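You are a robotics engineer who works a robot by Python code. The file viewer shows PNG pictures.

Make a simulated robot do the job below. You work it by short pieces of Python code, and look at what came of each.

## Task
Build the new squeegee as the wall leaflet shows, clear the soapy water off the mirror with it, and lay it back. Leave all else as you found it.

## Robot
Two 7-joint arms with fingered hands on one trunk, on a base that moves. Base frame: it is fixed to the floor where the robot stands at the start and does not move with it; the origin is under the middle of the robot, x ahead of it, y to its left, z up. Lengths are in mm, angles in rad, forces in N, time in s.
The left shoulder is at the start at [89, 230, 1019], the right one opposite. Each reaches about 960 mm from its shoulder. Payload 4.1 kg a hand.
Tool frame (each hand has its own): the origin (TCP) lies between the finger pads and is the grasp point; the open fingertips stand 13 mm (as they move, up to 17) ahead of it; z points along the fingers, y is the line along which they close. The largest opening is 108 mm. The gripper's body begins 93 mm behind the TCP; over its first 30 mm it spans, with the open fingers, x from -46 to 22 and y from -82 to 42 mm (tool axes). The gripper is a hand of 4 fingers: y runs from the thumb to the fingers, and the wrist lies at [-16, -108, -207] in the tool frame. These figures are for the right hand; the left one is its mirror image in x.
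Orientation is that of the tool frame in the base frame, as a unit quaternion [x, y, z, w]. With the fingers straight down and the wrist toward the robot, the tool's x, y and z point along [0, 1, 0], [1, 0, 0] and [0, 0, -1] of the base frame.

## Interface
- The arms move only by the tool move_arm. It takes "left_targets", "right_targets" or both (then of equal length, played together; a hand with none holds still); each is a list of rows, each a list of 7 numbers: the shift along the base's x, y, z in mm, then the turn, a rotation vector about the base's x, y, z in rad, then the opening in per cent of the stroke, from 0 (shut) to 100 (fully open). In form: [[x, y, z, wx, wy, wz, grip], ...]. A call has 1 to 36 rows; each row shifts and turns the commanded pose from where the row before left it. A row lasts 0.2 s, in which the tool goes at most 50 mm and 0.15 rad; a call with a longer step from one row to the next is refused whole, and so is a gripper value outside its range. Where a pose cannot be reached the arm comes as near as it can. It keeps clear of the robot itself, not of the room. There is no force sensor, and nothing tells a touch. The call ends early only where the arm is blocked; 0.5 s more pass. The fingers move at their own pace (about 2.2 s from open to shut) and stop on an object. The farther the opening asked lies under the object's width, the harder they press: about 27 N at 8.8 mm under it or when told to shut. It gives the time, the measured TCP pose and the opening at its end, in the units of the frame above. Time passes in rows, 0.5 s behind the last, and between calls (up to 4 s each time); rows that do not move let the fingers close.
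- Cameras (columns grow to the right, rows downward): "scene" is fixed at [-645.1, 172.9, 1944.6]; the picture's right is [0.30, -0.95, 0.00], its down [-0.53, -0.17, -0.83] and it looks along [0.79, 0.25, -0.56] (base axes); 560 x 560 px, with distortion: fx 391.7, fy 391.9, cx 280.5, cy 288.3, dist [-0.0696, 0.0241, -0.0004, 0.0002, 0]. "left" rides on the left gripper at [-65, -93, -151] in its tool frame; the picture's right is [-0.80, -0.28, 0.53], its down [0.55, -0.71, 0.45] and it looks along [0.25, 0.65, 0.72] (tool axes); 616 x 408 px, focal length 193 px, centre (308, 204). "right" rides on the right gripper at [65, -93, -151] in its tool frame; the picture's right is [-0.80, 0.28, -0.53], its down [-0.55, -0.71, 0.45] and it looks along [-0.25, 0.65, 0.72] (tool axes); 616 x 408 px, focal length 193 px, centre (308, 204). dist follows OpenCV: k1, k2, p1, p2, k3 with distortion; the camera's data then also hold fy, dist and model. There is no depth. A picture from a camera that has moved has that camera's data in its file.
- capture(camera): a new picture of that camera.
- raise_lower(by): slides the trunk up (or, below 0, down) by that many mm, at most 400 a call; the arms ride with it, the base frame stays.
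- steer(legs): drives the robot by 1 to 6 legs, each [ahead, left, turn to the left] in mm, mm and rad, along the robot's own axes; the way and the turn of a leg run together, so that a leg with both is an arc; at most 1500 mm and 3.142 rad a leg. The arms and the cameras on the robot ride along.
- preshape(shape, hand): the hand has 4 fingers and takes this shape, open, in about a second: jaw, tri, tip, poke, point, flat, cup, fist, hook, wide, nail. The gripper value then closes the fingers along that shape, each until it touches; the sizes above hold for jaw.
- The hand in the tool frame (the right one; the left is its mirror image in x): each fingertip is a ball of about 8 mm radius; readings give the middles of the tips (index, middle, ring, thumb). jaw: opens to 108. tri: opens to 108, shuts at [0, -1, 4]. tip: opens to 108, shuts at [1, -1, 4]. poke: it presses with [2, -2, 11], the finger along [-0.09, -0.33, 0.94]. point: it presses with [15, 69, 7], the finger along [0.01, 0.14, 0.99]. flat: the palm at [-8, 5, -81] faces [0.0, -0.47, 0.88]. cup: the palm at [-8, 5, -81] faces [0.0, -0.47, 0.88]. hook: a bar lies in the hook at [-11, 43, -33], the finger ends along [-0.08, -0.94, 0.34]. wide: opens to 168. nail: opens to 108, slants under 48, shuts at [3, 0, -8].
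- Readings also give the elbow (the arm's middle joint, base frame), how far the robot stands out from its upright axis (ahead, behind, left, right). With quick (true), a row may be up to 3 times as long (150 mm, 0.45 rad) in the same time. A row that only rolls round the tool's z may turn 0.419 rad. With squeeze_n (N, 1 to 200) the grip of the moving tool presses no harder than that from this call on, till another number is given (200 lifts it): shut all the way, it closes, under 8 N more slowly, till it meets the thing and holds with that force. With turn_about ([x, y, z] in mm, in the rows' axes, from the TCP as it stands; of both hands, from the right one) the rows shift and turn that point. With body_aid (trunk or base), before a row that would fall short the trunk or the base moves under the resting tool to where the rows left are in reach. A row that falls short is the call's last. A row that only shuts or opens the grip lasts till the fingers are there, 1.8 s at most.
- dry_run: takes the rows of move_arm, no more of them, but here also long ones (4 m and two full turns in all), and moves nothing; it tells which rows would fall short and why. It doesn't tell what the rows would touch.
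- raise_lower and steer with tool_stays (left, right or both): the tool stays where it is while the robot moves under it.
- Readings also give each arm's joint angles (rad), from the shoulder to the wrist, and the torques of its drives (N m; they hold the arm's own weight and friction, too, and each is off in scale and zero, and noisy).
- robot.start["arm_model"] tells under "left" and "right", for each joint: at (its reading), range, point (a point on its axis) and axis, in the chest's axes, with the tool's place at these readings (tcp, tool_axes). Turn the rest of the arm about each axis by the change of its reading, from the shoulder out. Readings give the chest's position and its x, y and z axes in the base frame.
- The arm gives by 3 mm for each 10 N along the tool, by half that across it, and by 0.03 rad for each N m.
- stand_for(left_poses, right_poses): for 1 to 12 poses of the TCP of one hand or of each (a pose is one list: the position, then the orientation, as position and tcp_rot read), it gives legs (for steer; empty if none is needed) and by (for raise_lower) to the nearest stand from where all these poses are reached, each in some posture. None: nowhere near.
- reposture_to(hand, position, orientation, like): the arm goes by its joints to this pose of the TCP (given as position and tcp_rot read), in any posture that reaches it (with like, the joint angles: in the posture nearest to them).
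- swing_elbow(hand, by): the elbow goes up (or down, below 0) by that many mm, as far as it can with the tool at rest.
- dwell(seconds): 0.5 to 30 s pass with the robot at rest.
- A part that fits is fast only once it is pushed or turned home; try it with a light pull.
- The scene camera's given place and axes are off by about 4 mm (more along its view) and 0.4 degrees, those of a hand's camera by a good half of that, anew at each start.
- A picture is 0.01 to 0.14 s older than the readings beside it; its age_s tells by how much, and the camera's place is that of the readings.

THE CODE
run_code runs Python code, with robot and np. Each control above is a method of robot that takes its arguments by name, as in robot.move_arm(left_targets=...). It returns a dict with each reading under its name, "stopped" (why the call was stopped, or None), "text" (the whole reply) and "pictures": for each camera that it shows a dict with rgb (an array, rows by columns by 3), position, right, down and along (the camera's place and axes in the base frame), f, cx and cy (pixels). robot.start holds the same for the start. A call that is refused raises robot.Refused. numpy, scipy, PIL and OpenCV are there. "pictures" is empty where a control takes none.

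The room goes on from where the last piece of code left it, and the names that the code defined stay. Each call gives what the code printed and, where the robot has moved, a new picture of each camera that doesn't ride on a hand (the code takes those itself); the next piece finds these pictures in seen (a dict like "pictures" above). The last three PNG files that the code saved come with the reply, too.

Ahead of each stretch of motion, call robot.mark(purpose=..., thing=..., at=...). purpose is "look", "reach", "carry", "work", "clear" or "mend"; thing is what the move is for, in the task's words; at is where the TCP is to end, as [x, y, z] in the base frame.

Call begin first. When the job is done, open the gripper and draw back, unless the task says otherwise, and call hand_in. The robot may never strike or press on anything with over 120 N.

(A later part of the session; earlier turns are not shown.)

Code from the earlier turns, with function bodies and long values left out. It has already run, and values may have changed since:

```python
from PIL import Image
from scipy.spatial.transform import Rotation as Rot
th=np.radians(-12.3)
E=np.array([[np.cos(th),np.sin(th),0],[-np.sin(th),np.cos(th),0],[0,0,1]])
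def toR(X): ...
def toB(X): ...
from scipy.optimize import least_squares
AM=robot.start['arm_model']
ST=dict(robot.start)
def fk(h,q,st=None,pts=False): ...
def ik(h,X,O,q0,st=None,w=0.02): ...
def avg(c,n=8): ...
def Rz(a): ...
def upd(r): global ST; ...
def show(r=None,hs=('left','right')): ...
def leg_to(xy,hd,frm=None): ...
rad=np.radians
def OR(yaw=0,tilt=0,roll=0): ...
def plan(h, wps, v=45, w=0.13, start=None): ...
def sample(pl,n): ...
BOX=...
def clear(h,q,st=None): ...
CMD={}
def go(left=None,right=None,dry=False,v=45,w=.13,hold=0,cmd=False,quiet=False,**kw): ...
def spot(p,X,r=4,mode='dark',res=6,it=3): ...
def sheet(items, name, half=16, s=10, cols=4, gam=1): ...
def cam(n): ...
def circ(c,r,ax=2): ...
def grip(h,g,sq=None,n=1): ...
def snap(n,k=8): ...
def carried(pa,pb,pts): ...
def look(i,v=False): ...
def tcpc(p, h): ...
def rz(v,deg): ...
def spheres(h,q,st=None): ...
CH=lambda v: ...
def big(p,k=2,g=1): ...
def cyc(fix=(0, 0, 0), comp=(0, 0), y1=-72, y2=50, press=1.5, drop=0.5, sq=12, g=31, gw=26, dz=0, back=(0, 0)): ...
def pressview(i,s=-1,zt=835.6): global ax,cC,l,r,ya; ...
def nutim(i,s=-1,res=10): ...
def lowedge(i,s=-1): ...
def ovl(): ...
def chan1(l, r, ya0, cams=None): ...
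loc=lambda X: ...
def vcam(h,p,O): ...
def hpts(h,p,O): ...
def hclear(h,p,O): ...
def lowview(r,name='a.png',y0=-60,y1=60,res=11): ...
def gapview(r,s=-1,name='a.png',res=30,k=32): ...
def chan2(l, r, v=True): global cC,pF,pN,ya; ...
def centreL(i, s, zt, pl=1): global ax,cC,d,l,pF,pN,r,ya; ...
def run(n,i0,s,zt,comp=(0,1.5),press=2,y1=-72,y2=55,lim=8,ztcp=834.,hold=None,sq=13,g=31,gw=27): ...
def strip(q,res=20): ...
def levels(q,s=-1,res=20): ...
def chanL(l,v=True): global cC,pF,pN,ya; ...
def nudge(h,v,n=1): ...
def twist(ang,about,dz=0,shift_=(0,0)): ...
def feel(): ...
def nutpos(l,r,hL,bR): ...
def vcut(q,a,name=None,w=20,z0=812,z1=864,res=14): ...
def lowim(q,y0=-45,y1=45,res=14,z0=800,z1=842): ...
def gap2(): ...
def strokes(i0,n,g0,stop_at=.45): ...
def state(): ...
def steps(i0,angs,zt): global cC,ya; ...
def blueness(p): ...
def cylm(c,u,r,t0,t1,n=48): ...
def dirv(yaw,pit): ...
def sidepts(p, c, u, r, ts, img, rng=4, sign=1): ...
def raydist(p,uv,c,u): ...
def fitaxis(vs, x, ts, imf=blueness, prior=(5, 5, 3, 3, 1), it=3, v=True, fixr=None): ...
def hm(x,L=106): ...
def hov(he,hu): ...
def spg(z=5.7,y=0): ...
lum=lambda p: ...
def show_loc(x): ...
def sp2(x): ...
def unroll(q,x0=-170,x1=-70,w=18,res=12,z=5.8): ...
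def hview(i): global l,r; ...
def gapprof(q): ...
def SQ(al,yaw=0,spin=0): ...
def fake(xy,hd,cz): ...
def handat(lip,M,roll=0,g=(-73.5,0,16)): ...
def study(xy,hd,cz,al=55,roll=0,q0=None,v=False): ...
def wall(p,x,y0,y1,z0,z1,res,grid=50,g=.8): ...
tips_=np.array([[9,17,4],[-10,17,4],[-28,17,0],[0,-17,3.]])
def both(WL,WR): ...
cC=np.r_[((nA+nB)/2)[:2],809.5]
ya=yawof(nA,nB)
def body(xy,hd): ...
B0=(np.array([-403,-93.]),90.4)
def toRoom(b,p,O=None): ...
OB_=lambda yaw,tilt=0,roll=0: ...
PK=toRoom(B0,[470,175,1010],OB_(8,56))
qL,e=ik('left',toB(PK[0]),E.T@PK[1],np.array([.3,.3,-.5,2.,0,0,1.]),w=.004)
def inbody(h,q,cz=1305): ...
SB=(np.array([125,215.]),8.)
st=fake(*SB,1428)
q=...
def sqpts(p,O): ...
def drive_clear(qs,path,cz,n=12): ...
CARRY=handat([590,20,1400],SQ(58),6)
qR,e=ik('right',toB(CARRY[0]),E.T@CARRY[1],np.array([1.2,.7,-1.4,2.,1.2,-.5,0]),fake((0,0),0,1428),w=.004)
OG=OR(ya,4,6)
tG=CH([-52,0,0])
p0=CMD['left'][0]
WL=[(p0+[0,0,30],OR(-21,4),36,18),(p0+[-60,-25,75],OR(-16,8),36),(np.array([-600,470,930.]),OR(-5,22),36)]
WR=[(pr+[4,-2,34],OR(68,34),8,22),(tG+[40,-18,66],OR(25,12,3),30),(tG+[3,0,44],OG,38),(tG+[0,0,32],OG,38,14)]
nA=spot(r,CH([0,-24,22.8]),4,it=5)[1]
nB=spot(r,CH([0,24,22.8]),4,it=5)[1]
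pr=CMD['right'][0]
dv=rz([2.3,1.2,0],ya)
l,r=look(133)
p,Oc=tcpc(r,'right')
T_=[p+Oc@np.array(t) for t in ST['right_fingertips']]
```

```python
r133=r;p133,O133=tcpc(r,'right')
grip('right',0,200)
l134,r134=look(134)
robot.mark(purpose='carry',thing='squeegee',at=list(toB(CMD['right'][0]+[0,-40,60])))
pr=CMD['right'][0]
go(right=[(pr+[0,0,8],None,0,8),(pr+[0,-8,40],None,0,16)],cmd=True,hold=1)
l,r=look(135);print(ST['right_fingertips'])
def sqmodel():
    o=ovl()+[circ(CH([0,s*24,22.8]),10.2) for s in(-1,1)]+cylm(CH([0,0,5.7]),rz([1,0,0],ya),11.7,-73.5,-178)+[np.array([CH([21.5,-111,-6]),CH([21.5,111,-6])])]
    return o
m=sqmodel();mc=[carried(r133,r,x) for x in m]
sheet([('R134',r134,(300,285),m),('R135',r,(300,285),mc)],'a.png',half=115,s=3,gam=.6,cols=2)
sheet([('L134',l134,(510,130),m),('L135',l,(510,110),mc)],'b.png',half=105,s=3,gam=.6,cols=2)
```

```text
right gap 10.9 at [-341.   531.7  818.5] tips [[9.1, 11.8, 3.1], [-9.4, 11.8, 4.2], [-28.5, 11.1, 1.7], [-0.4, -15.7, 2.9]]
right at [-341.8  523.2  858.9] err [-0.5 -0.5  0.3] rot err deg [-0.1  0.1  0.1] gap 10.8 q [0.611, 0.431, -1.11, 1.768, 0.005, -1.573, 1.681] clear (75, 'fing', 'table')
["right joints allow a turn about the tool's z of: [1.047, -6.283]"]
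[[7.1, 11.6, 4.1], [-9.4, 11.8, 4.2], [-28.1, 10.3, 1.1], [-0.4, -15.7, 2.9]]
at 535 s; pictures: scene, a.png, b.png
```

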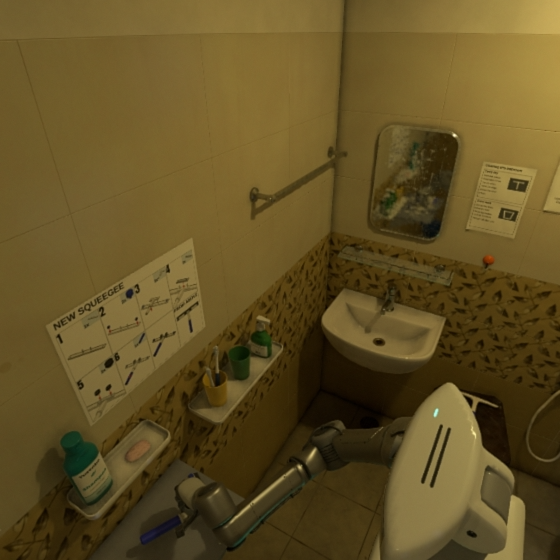

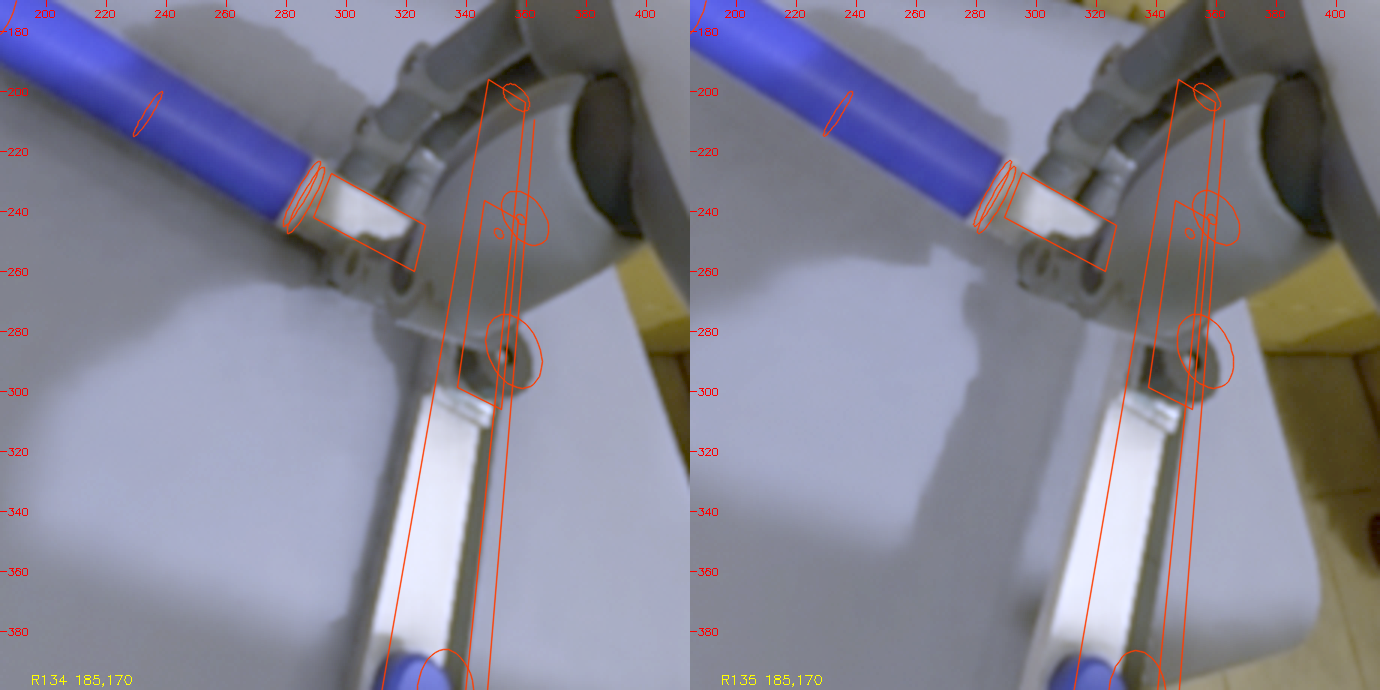

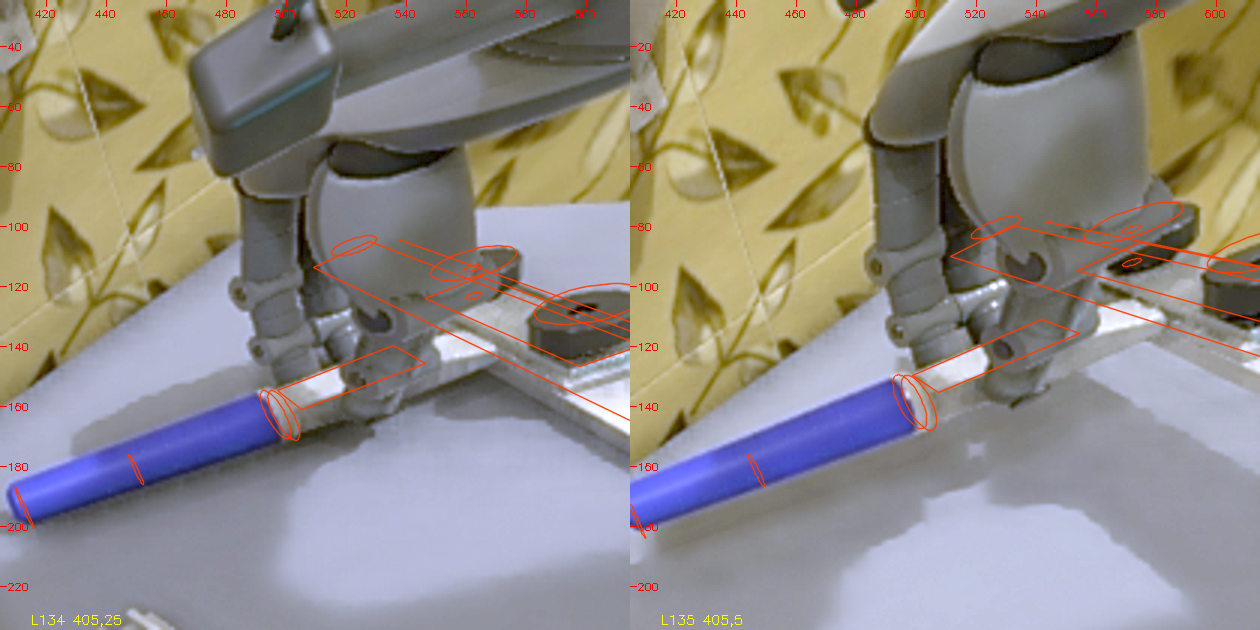

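```python
q0=np.array(ST['left_joint angles']);print([ (clear('left',q0+(qL-q0)*k),toR(fk('left',q0+(qL-q0)*k)[0]).round().tolist()) for k in np.linspace(0,1,6)])
CP=toRoom(B0,CARRY[0]-[0,0,123],CARRY[1]);print(CP[0])
def Oq(yaw,al): return Rz(rad(yaw))@SQ(al)@OR(0,4,6)
pr=CMD['right'][0]
WR=[(pr+[-8,-45,25],Oq(-20,90),0,34),(np.array([-368,435,965.]),Oq(0,86),0),(np.array([-415,422,1180.]),Oq(68,66),0),(CP[0],CP[1],0,36)]
go(right=WR,cmd=True,dry=True)
pl=plan('right',WR,45,.13,CMD['right']);P_,O_,_=sample(pl,20)
print([min(round(np.linalg.norm(c-np.clip(c,lo,hi))-r_) for c,r_ in sqpts(a_,b_) for lo,hi in BOX.values()) for a_,b_ in zip(P_,O_)])
print([min(round(np.linalg.norm(c-c2)-r_-r2) for c,r_ in sqpts(a_,b_)+hpts('right',a_,b_) for c2,r2 in hpts('left',*PK)) for a_,b_ in zip(P_,O_)])
```

```text
[((117, 'fing', 'mixer'), [-600.0, 466.0, 933.0]), ((155, 'fing', 'table'), [-453.0, 406.0, 937.0]), ((193, 'fing', 'soap'), [-374.0, 371.0, 989.0]), ((197, 'fing', 'soap'), [-378.0, 377.0, 1043.0]), ((194, 'fing', 'soap'), [-457.0, 394.0, 1054.0]), ((224, 'fing', 'soap'), [-584.0, 375.0, 1013.0])]
[-426.6  426.  1251.6]
right model end q [1.3, 0.84, -0.83, 2.36, 1.26, -1.21, 0.05] err 0.0 elbow [  13.  335. 1307.] min clear (71, 'fing', 'table', [-341.0, 524.0, 859.0])
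17 rows ['every row is in reach']
[26, 39, 56, 82, 109, 90, 69, 50, 35, 30, 30, 34, 45, 59, 65, 72, 80, 88, 97, 106, 111]
[122, 111, 103, 97, 97, 91, 75, 63, 56, 54, 57, 55, 57, 61, 67, 76, 88, 102, 117, 132, 148]
at 535 s; pictures: scene
```

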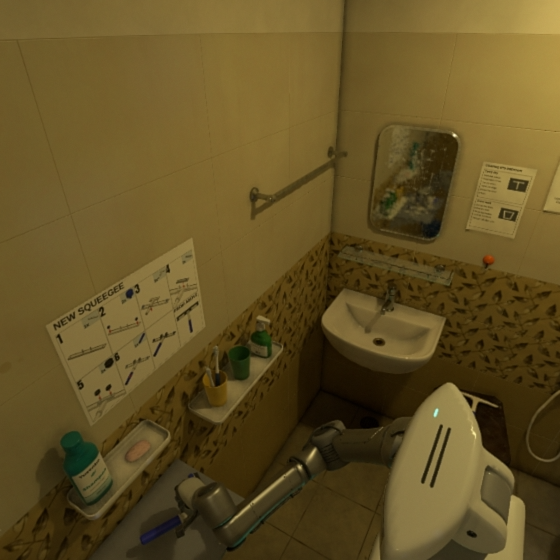

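```python
WR=[(pr+[-8,-50,25],Oq(-20,90),0,34),(np.array([-368,425,965.]),Oq(0,86),0),(np.array([-415,412,1180.]),Oq(68,66),0),(CP[0],CP[1],0,36)]
WL=[(PK[0]+[-20,0,0],PK[1],36)]
both(WL,WR);go(left=WL,right=WR,cmd=True,dry=True)
robot.mark(purpose='carry',thing='squeegee',at=list(toB(CP[0])))
go(left=WL,right=WR,cmd=True,hold=1);show()
```

```text
[120, 99, 83, 76, 79, 89, 101, 116, 132, 150, 162, 164, 167, 172, 179, 188, 199, 210, 223]
left model end q [0.77, 0.87, -1.92, 2.23, -0.99, -2.01, 1.97] err 0.0 elbow [-895.  218. 1126.] min clear (114, 'fing', 'mixer', [-600.0, 470.0, 930.0])
right model end q [1.29, 0.83, -0.82, 2.36, 1.26, -1.22, 0.05] err 0.0 elbow [  12.  336. 1305.] min clear (71, 'fing', 'table', [-341.0, 524.0, 859.0])
18 rows ['every row is in reach']
left at [-602.3  375.1 1009.9] err [-1.1 -0.7 -0.1] rot err deg [-0.4 -0.1  0.1] gap 39.9 q [0.67, 0.883, -1.819, 2.244, -1.044, -1.936, 1.908] clear (234, 'fing', 'soap')
right at [-425.9  425.6 1252.6] err [ 0.7 -0.4  1. ] rot err deg [-0.1  0.2 -0. ] gap 9.7 q [1.306, 0.848, -0.833, 2.379, 1.26, -1.203, 0.07] clear (184, 'fing', 'bottle')
["left joints allow a turn about the tool's z of: [2.269, -2.094]", "right joints allow a turn about the tool's z of: [1.222, -3.491]"]
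left R [-602.3  375.1 1009.9] B [-508.6, 494.8, 1009.9] q [0.029, 0.884, 0.466, 0.016] gap 39.9 
  joints [0.67, 0.883, -1.819, 2.244, -1.044, -1.936, 1.908] elbowR [-904.6  194.7 1111.5]
right R [-425.9  425.6 1252.6] B [-325.5, 506.6, 1252.6] q [-0.622, 0.75, 0.168, 0.152] gap 9.7 
  joints [1.306, 0.848, -0.833, 2.379, 1.26, -1.203, 0.07] elbowR [  16.5  334.2 1310.3]
baseR [-403.4  -92.6    0. ] 90.4 chest z 1308.0 out [552.0, 289.0, 574.0, 502.0] t 539.2
at 539 s; pictures: scene
```

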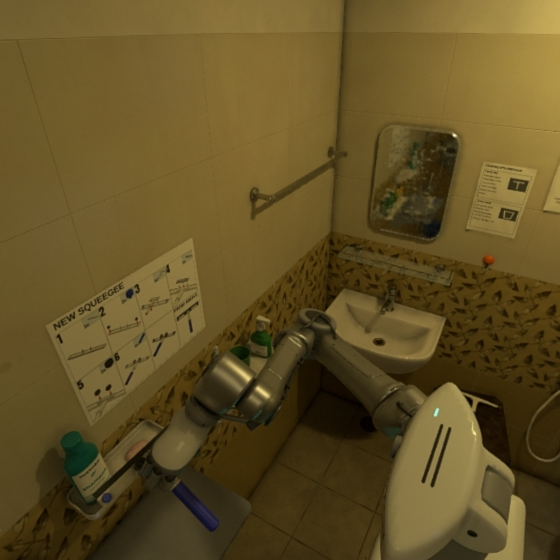

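```python
r_=upd(robot.swing_elbow(hand='left',by=-160));show()
snap('L136');snap('R136');l,r=cam('L136'),cam('R136')
Image.fromarray(np.vstack([big(l),big(r)])).save('b.png')
```

```text
left R [-600.7  375.6 1009.5] B [-506.9, 494.9, 1009.5] q [0.03, 0.885, 0.465, 0.016] gap 39.9 
  joints [-0.323, 0.356, -0.614, 2.194, -1.365, -0.761, 1.395] elbowR [-763.4 -128.2  954.6]
right R [-425.5  425.8 1250.5] B [-325.0, 506.7, 1250.5] q [-0.622, 0.75, 0.167, 0.152] gap 9.7 
  joints [1.306, 0.848, -0.833, 2.372, 1.262, -1.201, 0.065] elbowR [  15.7  333.6 1311.3]
baseR [-403.4  -92.7    0. ] 90.4 chest z 1308.2 out [552.0, 289.0, 427.0, 503.0] t 541.2
at 541 s; pictures: scene, b.png
```

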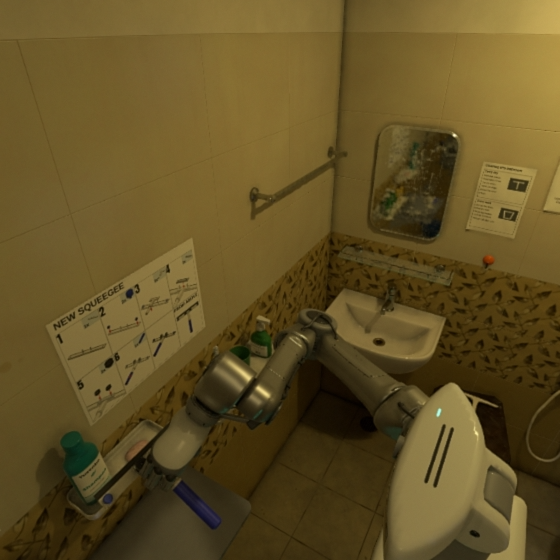

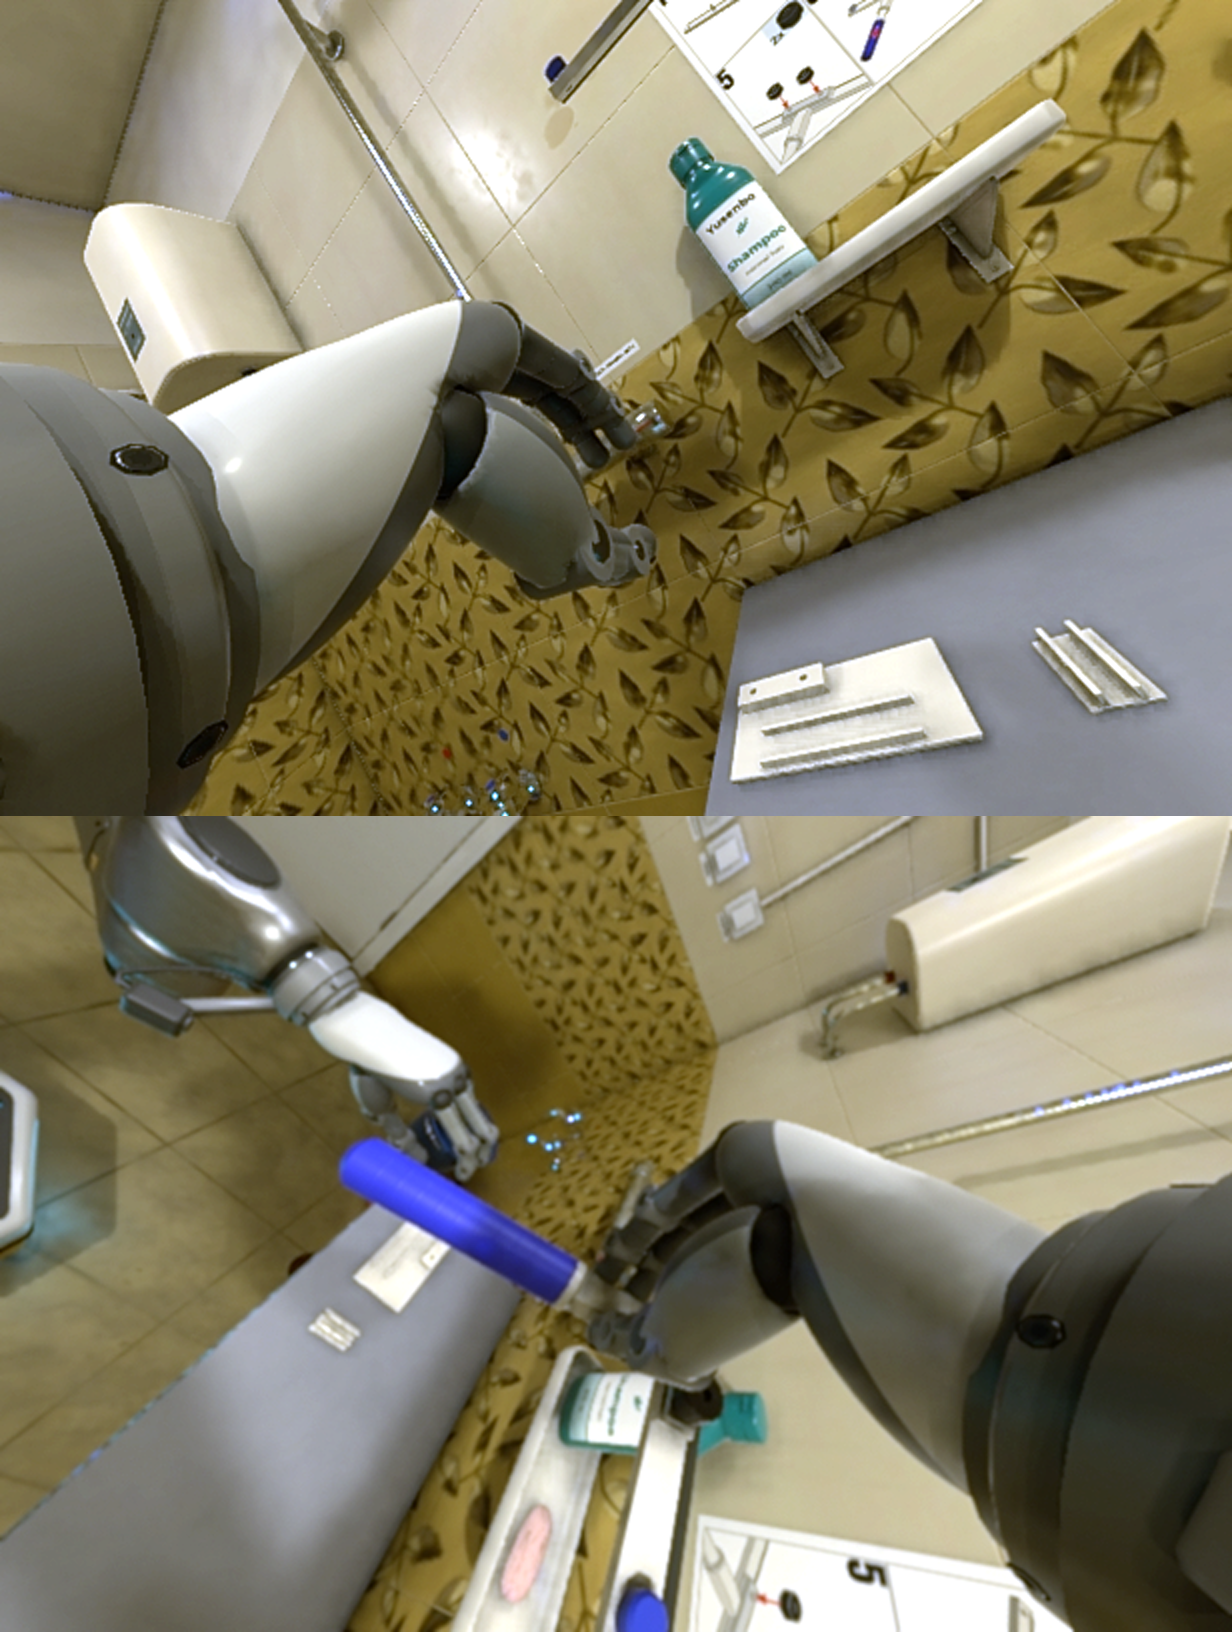

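```python
r_=upd(robot.swing_elbow(hand='left',by=-25));show()
snap('L137');snap('R137');l,r=cam('L137'),cam('R137');sc=avg('scene',8)
# squeegee frame (channel-local) in the right tool frame, as it lay at the grasp
SQT0=((cC-p133)@O133,O133.T@Rz(rad(ya)))
def sqpose(x,view):
    p,O=tcpc(view,'right');M=O@SQT0[1]@Rot.from_rotvec(rad(np.array(x[3:6]))).as_matrix();g=np.array([-52,0,5.5]);return p+O@(SQT0[0]+SQT0[1]@(g+x[:3]))-M@g,M
def SQM():
    R_=lambda x0,x1,y,z:np.array([[x0,-y,z],[x1,-y,z],[x1,y,z],[x0,y,z],[x0,-y,z.__float__()]])
    return [R_(-11,11,111,0),R_(-11,11,111,-9.2),R_(11,21.5,111,-4.8),R_(-8,8,35,8),R_(-67,-31,9,11)]+[circ([0,s*99,z],7.5) for s in(-1,1) for z in(0,8.8)]+[circ([0,s*24,22.6],q) for s in(-1,1) for q in(2.4,10)]+cylm(np.array([0,0,5.7]),np.array([1.,0,0]),11.7,-73.5,-178)
def drawn(x,view): c,M=sqpose(x,view);return [m@M.T+c for m in SQM()]
x0=np.array([0,-2,0,0,0,-3.])
sheet([('R',r,(325,340),drawn(x0,r)),('R',r,(235,210),drawn(x0,r)),('L',l,(300,40),drawn(x0,r)),('S',sc,(140,485),drawn(x0,r))],'a.png',half=68,s=5,gam=.6,cols=2)
```

```text
left R [-600.7  375.5 1009.2] B [-506.9, 494.8, 1009.2] q [0.031, 0.883, 0.468, 0.014] gap 39.9 
  joints [-0.325, 0.358, -0.614, 2.189, -1.381, -0.759, 1.407] elbowR [-763.4 -128.2  954.6]
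right R [-425.8  425.9 1250.5] B [-325.3, 506.8, 1250.5] q [-0.622, 0.75, 0.167, 0.152] gap 9.6 
  joints [1.306, 0.848, -0.833, 2.374, 1.262, -1.203, 0.066] elbowR [  15.7  333.6 1311.3]
baseR [-403.4  -92.7    0. ] 90.4 chest z 1308.2 out [552.0, 289.0, 428.0, 503.0] t 542.0
at 542 s; pictures: scene, a.png
```

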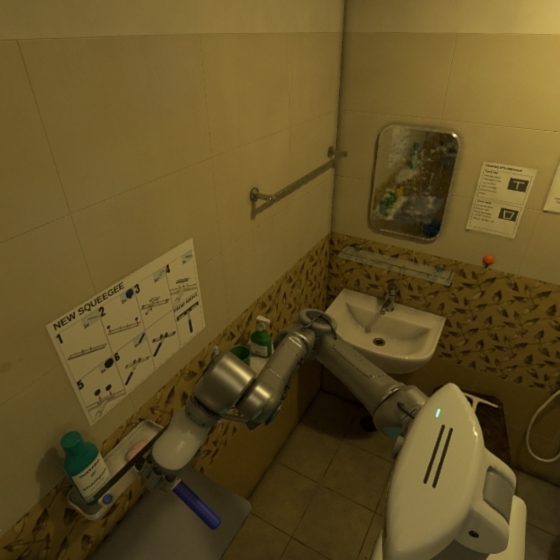

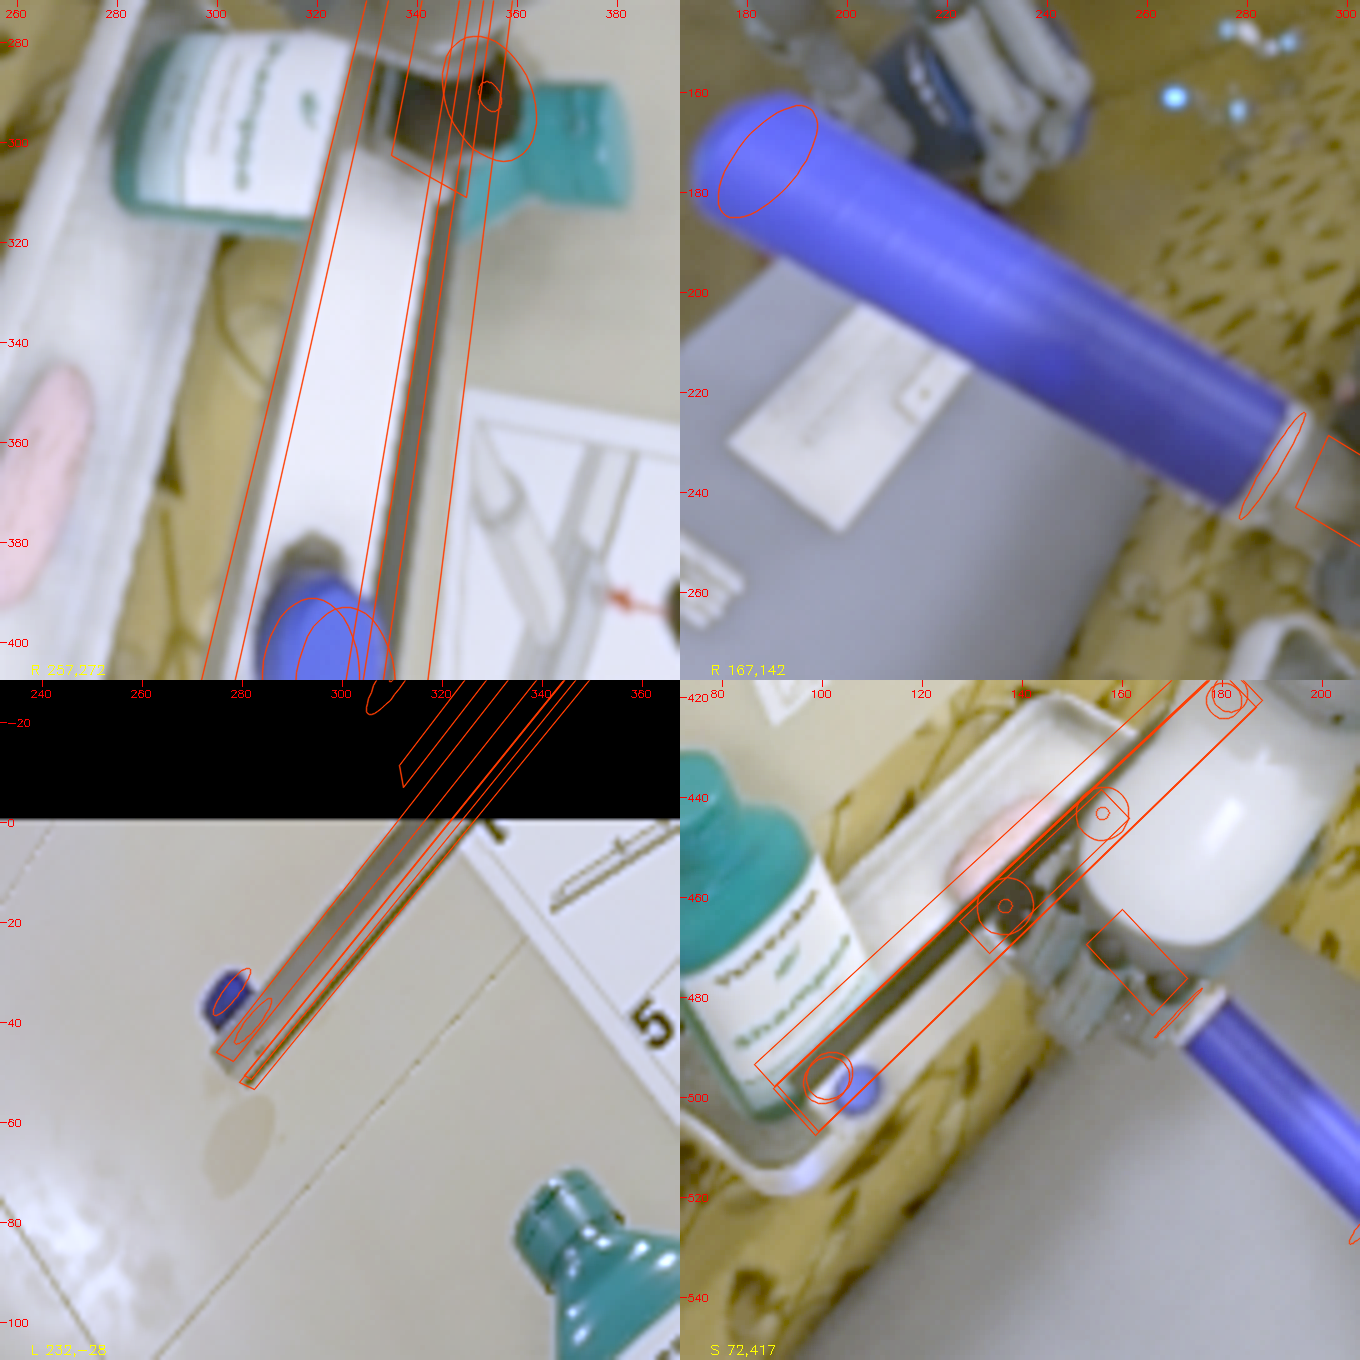

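```python
print([x for x in r_['text'].split('\n') if not x.startswith(('left_','right_'))])
qRn=np.array(ST['right_joint angles']);qLn=np.array(ST['left_joint angles'])
def ikel(h,p,O,q0,lat):
    st=fake((0,0),0,1308);rg=np.array(AM[h]['range'])
    def f(q):
        X,o,ps=fk(h,q,st,True);return np.r_[(toR(X)-p)/100,Rot.from_matrix(E@o@O.T).as_rotvec()*2,(toR(ps[3])[1]-lat)/2000,.002*(q-q0)]
    s=least_squares(f,q0,bounds=(rg[:,0],rg[:,1]));return s.x,np.linalg.norm(s.fun[:6])
PATH=[B0,(np.array([-190,-40.]),50.),SB]
for p_,yw,lat in(((560,215,1130),0,280),((600,230,1200),0,290),((560,250,1200),5,290),((520,260,1100),8,280)):
    q,e=ikel('left',np.array(p_,float),OB_(yw,54),qLn,lat);print(p_,q.round(2).tolist(),round(e,4),inbody('left',q,1308));drive_clear({'left':q,'right':qRn},PATH,1428)
drive_clear({'left':qLn,'right':qRn},PATH,1428)
```

```text
['clock: 542.0', 'left hand out of reach, approached as far as the arm can: row 1', 'trunk travel left (down, up): [-814.0, 126.0]', 'robot x, y, heading: [-413.9, -4.6, 1.363]', 'stands out: [552.0, 289.0, 428.0, 503.0]', 'chest position: [-418.0, 1.6, 1308.2]', 'chest axes: [[0.2078, 0.9782, -0.0027], [-0.9782, 0.2078, -0.0001], [0.0005, 0.0027, 1.0]]']
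(560, 215, 1130) [-0.0, 0.13, -0.33, 2.4, -0.44, -0.86, 0.43] 0.0 (array([ 560.,  215., 1130.]), array([ 96., 280., 928.]), array([ 329.,  231., 1164.]))
 leg [124.58, -186.29, -0.71] (20, 'ltip', 'brush', 54)
 leg [408.21, 71.91, -0.73] (19, 'lupper', 'cups', 8)
(600, 230, 1200) [0.25, 0.17, -0.22, 2.41, -0.28, -1.09, 0.35] 0.0 (array([ 600.,  230., 1200.]), array([195., 290., 950.]), array([ 369.,  246., 1234.]))
 leg [124.58, -186.29, -0.71] (23, 'ltip', 'brush', 54)
 leg [408.21, 71.91, -0.73] (-4, 'lupper', 'cups', 8)
(560, 250, 1200) [0.18, 0.16, -0.25, 2.51, -0.39, -1.16, 0.38] 0.0 (array([ 560.,  250., 1200.]), array([170., 290., 942.]), array([ 328.,  246., 1234.]))
 leg [124.58, -186.29, -0.71] (32, 'ltip', 'brush', 54)
 leg [408.21, 71.91, -0.73] (-1, 'lupper', 'cups', 8)
(520, 260, 1100) [-0.18, 0.13, -0.31, 2.41, -0.63, -0.76, 0.57] 0.0 (array([ 520.,  260., 1100.]), array([ 28., 280., 929.]), array([ 289.,  244., 1134.]))
 leg [124.58, -186.29, -0.71] (35, 'ltip', 'brush', 50)
 leg [408.21, 71.91, -0.73] (0, 'ltip', 'cups', 31)
 leg [124.58, -186.29, -0.71] (105, 'ltip', 'cups', 54)
 leg [408.21, 71.91, -0.73] (-34, 'lupper', 'cups', 8)
at 542 s; pictures: none, as the robot has not moved
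```

```python
SB=(np.array([125,198.]),10.);PATH=[B0,(np.array([-190,-50.]),50.),SB]
print(study(*SB,1428,roll=6,v=True))
for p_,yw,tl,lat in(((480,190,1040),5,68,275),((490,200,1060),0,68,275)):
    q,e=ikel('left',np.array(p_,float),OB_(yw,tl),qLn,lat);print(p_,q.round(2).tolist(),round(e,4),inbody('left',q,1308));drive_clear({'left':q,'right':qRn},PATH,1428)
    print([ (clear('left',qLn+(q-qLn)*k)[0],toR(fk('left',qLn+(q-qLn)*k)[0]).round().tolist()) for k in np.linspace(0,1,5)])
qL2,pL2,OL2=q,*toRoom(B0,p_,OB_(yw,tl))
```

```text
[[ 1.4  0.8 -1.6  1.6  1.  -0.4 -0. ]
 [ 1.6  0.9 -1.5  1.7  1.4 -0.6 -0.2]
 [ 1.8  0.9 -1.4  1.6  1.7 -0.8 -0.4]
 [ 2.   0.8 -1.2  1.2  1.9 -1.1 -0.6]
 [ 2.   0.6 -1.2  1.   1.9 -1.1 -0.6]
 [ 1.8  0.7 -1.3  1.4  1.7 -0.8 -0.4]
 [ 1.6  0.7 -1.4  1.6  1.4 -0.7 -0.2]
 [ 1.4  0.6 -1.5  1.5  1.  -0.6 -0.1]]
(np.True_, np.float64(0.55), np.float64(0.41), np.float64(1.12))
(480, 190, 1040) [-0.42, 0.13, -0.27, 2.12, -2.01, -0.3, 2.0] 0.0 (array([ 480.,  190., 1040.]), array([-66., 275., 948.]), array([ 247.,  186., 1017.]))
 leg [114.98, -189.75, -0.71] (99, 'ltip', 'cups', 54)
 leg [404.97, 58.45, -0.7] (34, 'base', 'stool', 10)
[(232, [-601.0, 372.0, 1013.0]), (231, [-602.0, 379.0, 1036.0]), (230, [-601.0, 383.0, 1049.0]), (227, [-600.0, 387.0, 1050.0]), (222, [-601.0, 391.0, 1039.0])]
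(490, 200, 1060) [-0.39, 0.12, -0.14, 2.17, -2.06, -0.1, 2.13] 0.0001 (array([ 490.,  200., 1060.]), array([-57., 275., 945.]), array([ 258.,  216., 1037.]))
 leg [114.98, -189.75, -0.71] (85, 'ltip', 'cups', 54)
 leg [404.97, 58.45, -0.7] (32, 'ltip', 'cups', 32)
[(232, [-601.0, 372.0, 1013.0]), (229, [-602.0, 383.0, 1051.0]), (228, [-602.0, 389.0, 1072.0]), (224, [-604.0, 395.0, 1075.0]), (216, [-611.0, 401.0, 1059.0])]
at 542 s; pictures: none, as the robot has not moved
```

```python
import inspect
names=[k for k,v in globals().items() if inspect.isfunction(v)]
print(names)
show()
```

```text
['save', 'ray', 'proj', 'onplane', 'tri', 'toR', 'toB', 'onR', 'tp', 'least_squares', 'fk', 'ik', 'avg', 'bright', 'refl', 'Rz', 'camAt', 'upd', 'show', 'leg_to', 'ortho', 'top', 'px', 'Rx', 'Ry', 'OR', 'pose', 'plan', 'sample', 'torows', 'spheres', 'clear', 'check', 'go', 'spot', 'sheet', 'corr', 'hand', 'cam', 'gray', 'seeds', 'track', 'BA', 'tips', 'ball', 'circ', 'grip', 'snap', 'tb', 'map_coordinates', 'hull', 'cylpts', 'sdist', 'edgepts', 'fitcyl', 'fresh', 'rel', 'plugm', 'plugsheet', 'fitplug', 'shift', 'refine', 'carried', 'look', 'tq', 'force', 'rectR', 'setcmd', 'tcpc', 'side', 'rz', 'fitplug2', 'plugview', 'front', 'neckm', 'tri2', 'holes', 'chan', 'yawof', 'stud', 'vert', 'corr_move', 'platem', 'intool', 'fixview', 'linedist', 'PMx', 'fitplate', 'look2', 'CH', 'knobm', 'fitknob', 'knobview', 'leaf', 'turn', 'topz', 'arc', 'centre', 'stroke', 'height', 'knob2', 'f', 'big', 'hole', 'arc2', 'cax', 'wind', 'hgt', 'cyc', 'pressview', 'nutim', 'lowedge', 'run', 'ovl', 'chan1', 'loc', 'vcam', 'hpts', 'hclear', 'lowview', 'gapview', 'chan2', 'centreL', 'strip', 'levels', 'chanL', 'nudge', 'twist', 'feel', 'hov', 'nutpos', 'vcut', 'lowim', 'gap2', 'strokes', 'state', 'steps',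 'blueness', 'cylm', 'dirv', 'sidepts', 'raydist', 'fitaxis', 'hm', 'spg', 'lum', 'show_loc', 'sp2', 'unroll', 'hview', 'gapprof', 'SQ', 'fake', 'handat', 'study', 'wall', 'both', 'body', 'toRoom', 'OB_', 'inbody', 'sqpts', 'drive_clear', 'sqmodel', 'Oq', 'sqpose', 'SQM', 'drawn', 'ikel']
left R [-600.7  375.5 1009.2] B [-506.9, 494.8, 1009.2] q [0.031, 0.883, 0.468, 0.014] gap 39.9 
  joints [-0.325, 0.358, -0.614, 2.189, -1.381, -0.759, 1.407] elbowR [-763.4 -128.2  954.6]
right R [-425.8  425.9 1250.5] B [-325.3, 506.8, 1250.5] q [-0.622, 0.75, 0.167, 0.152] gap 9.6 
  joints [1.306, 0.848, -0.833, 2.374, 1.262, -1.203, 0.066] elbowR [  15.7  333.6 1311.3]
baseR [-403.4  -92.7    0. ] 90.4 chest z 1308.2 out [552.0, 289.0, 428.0, 503.0] t 542.0
at 542 s; pictures: none, as the robot has not moved
```

```python
S138=avg('scene',8);R138=snap('R138');L138=snap('L138')
from PIL import Image
Image.fromarray(S138['rgb']).resize((1120,1120),Image.LANCZOS).save('s.png')
Image.fromarray(R138['rgb']).resize((1540,1020),Image.LANCZOS).save('r.png')
Image.fromarray(L138['rgb']).resize((1540,1020),Image.LANCZOS).save('l.png')
```

```text
at 542 s; pictures: s.png, r.png, l.png
```

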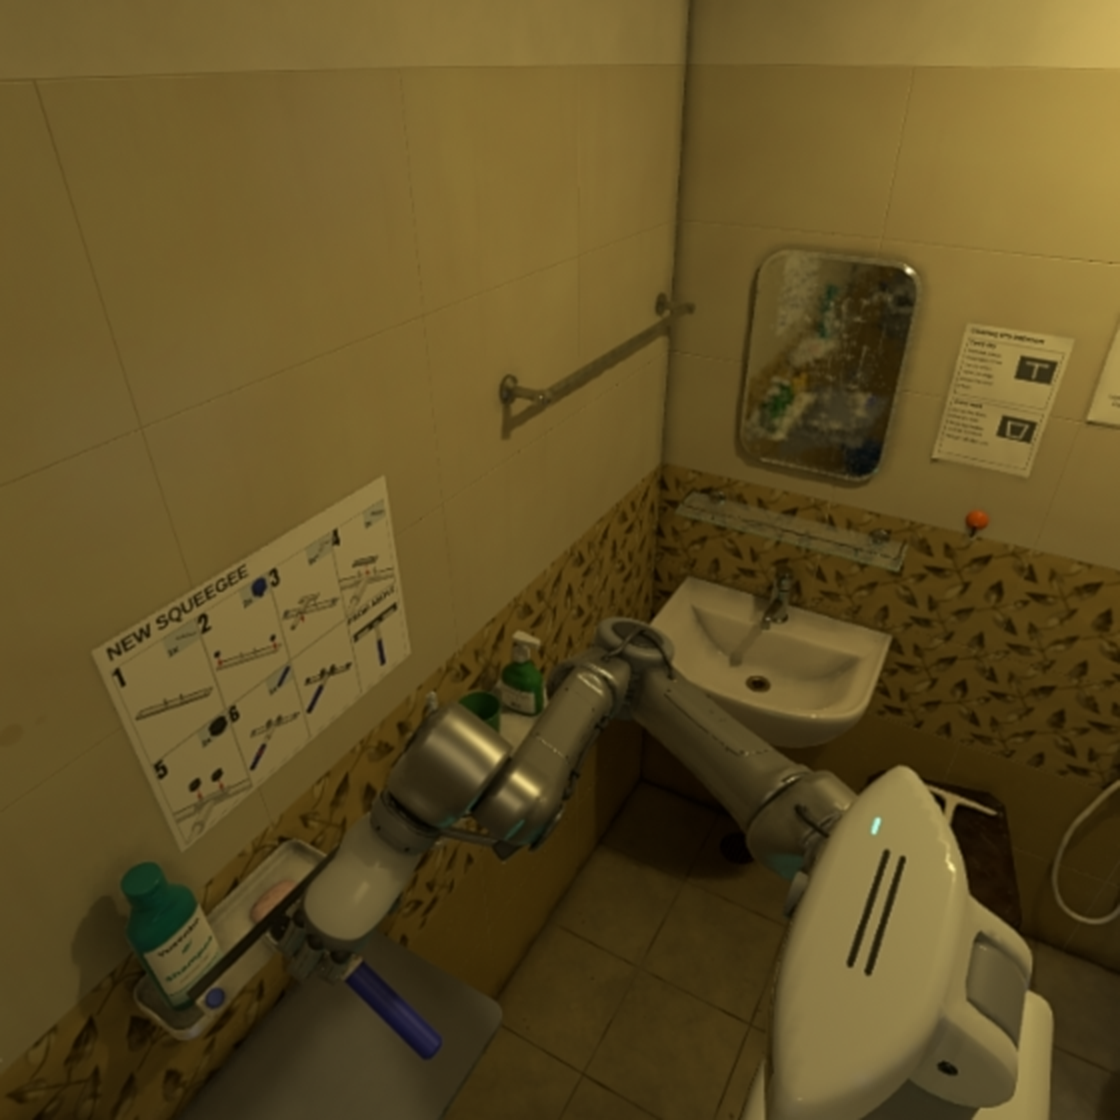

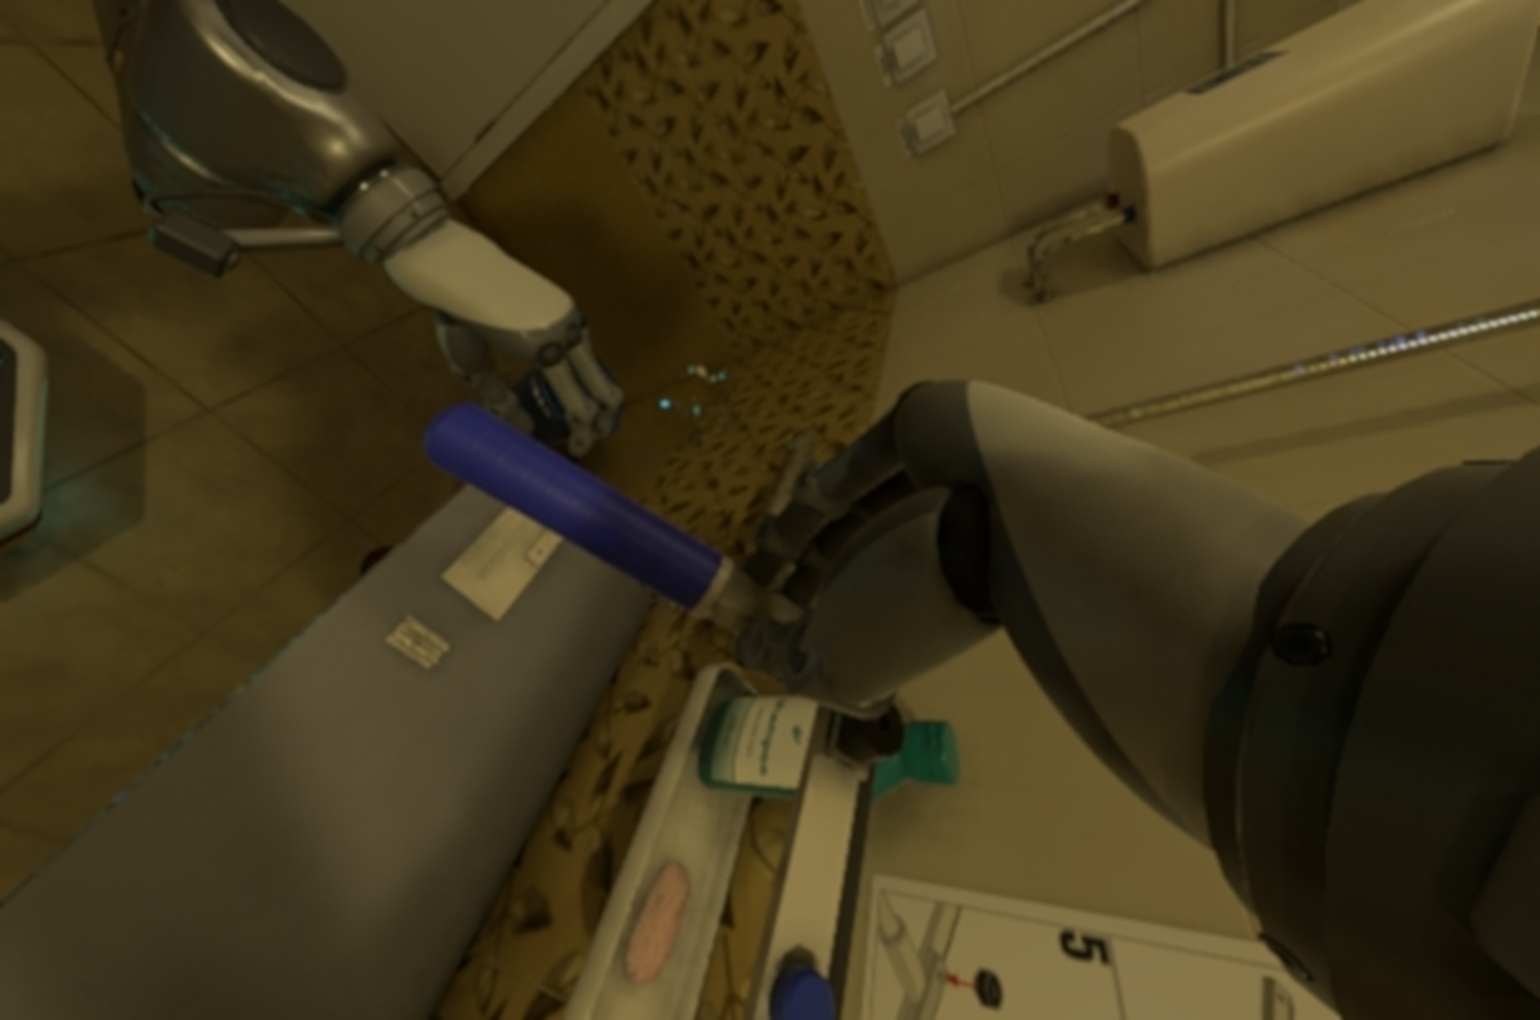

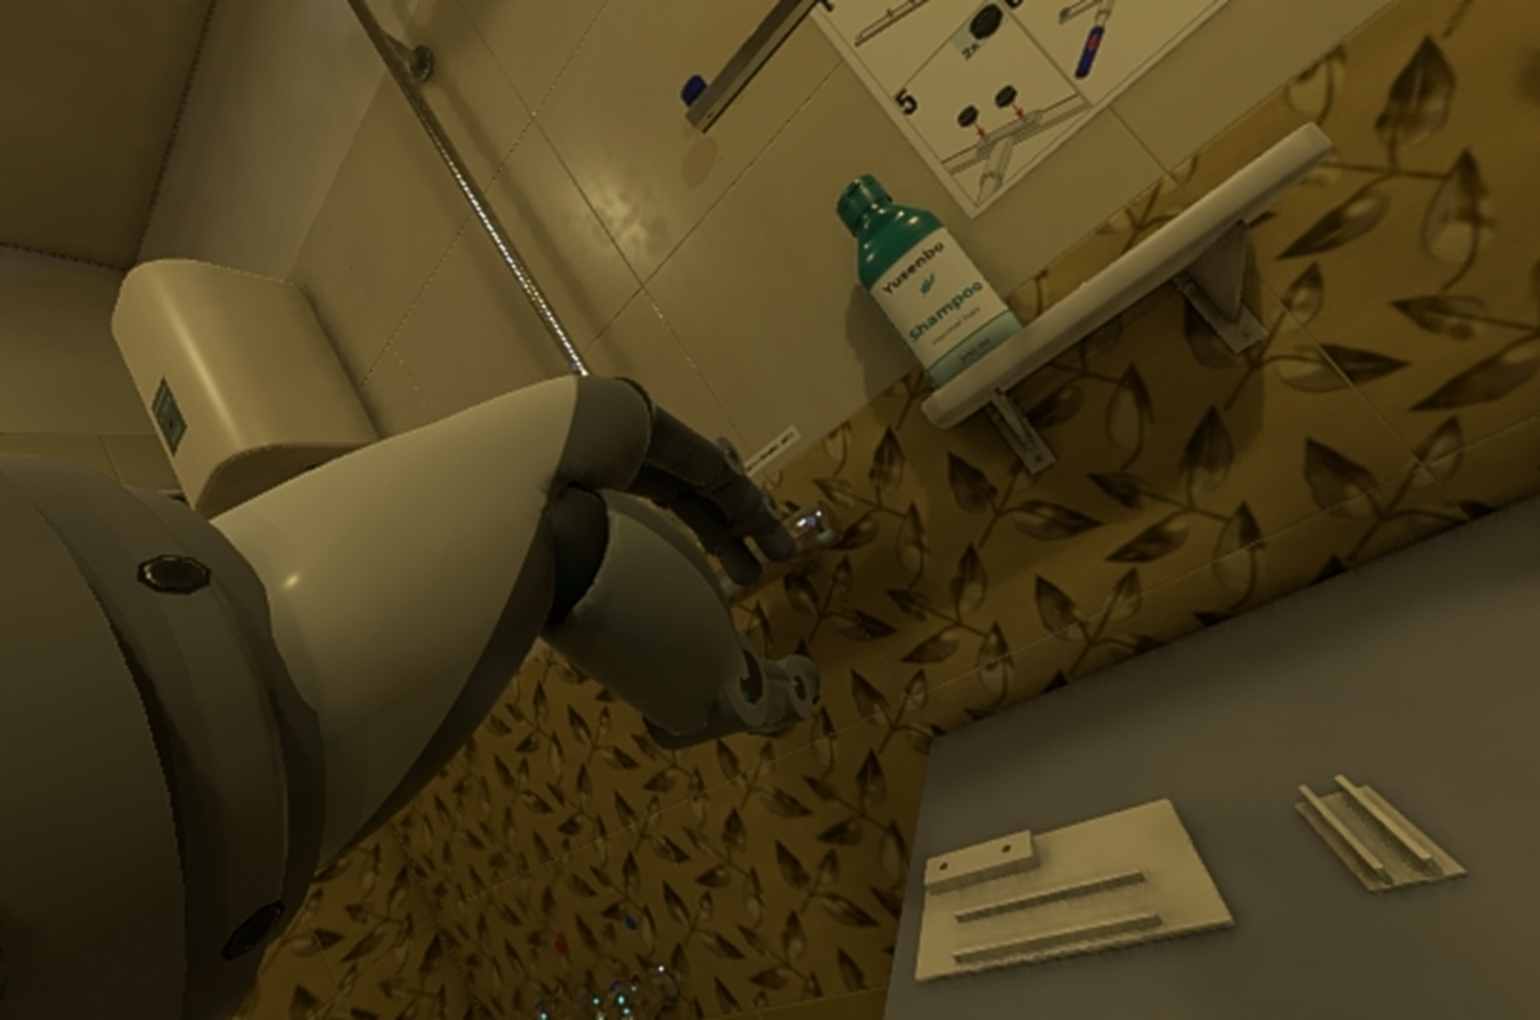

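```python
x0=np.array([0,-2,0,0,0,-3.])
c,M=sqpose(x0,R138)
S=lambda v:c+M@np.array(v,float)
d=drawn(x0,R138)
sheet([('R handle',R138,S([-120,0,5]),d),('R blade',R138,S([0,-70,0]),d),('L',L138,S([0,85,0]),d),('S',S138,S([-50,40,0]),d)],'a.png',half=70,s=5,cols=2,gam=.7)
```

```text
at 542 s; pictures: a.png
```

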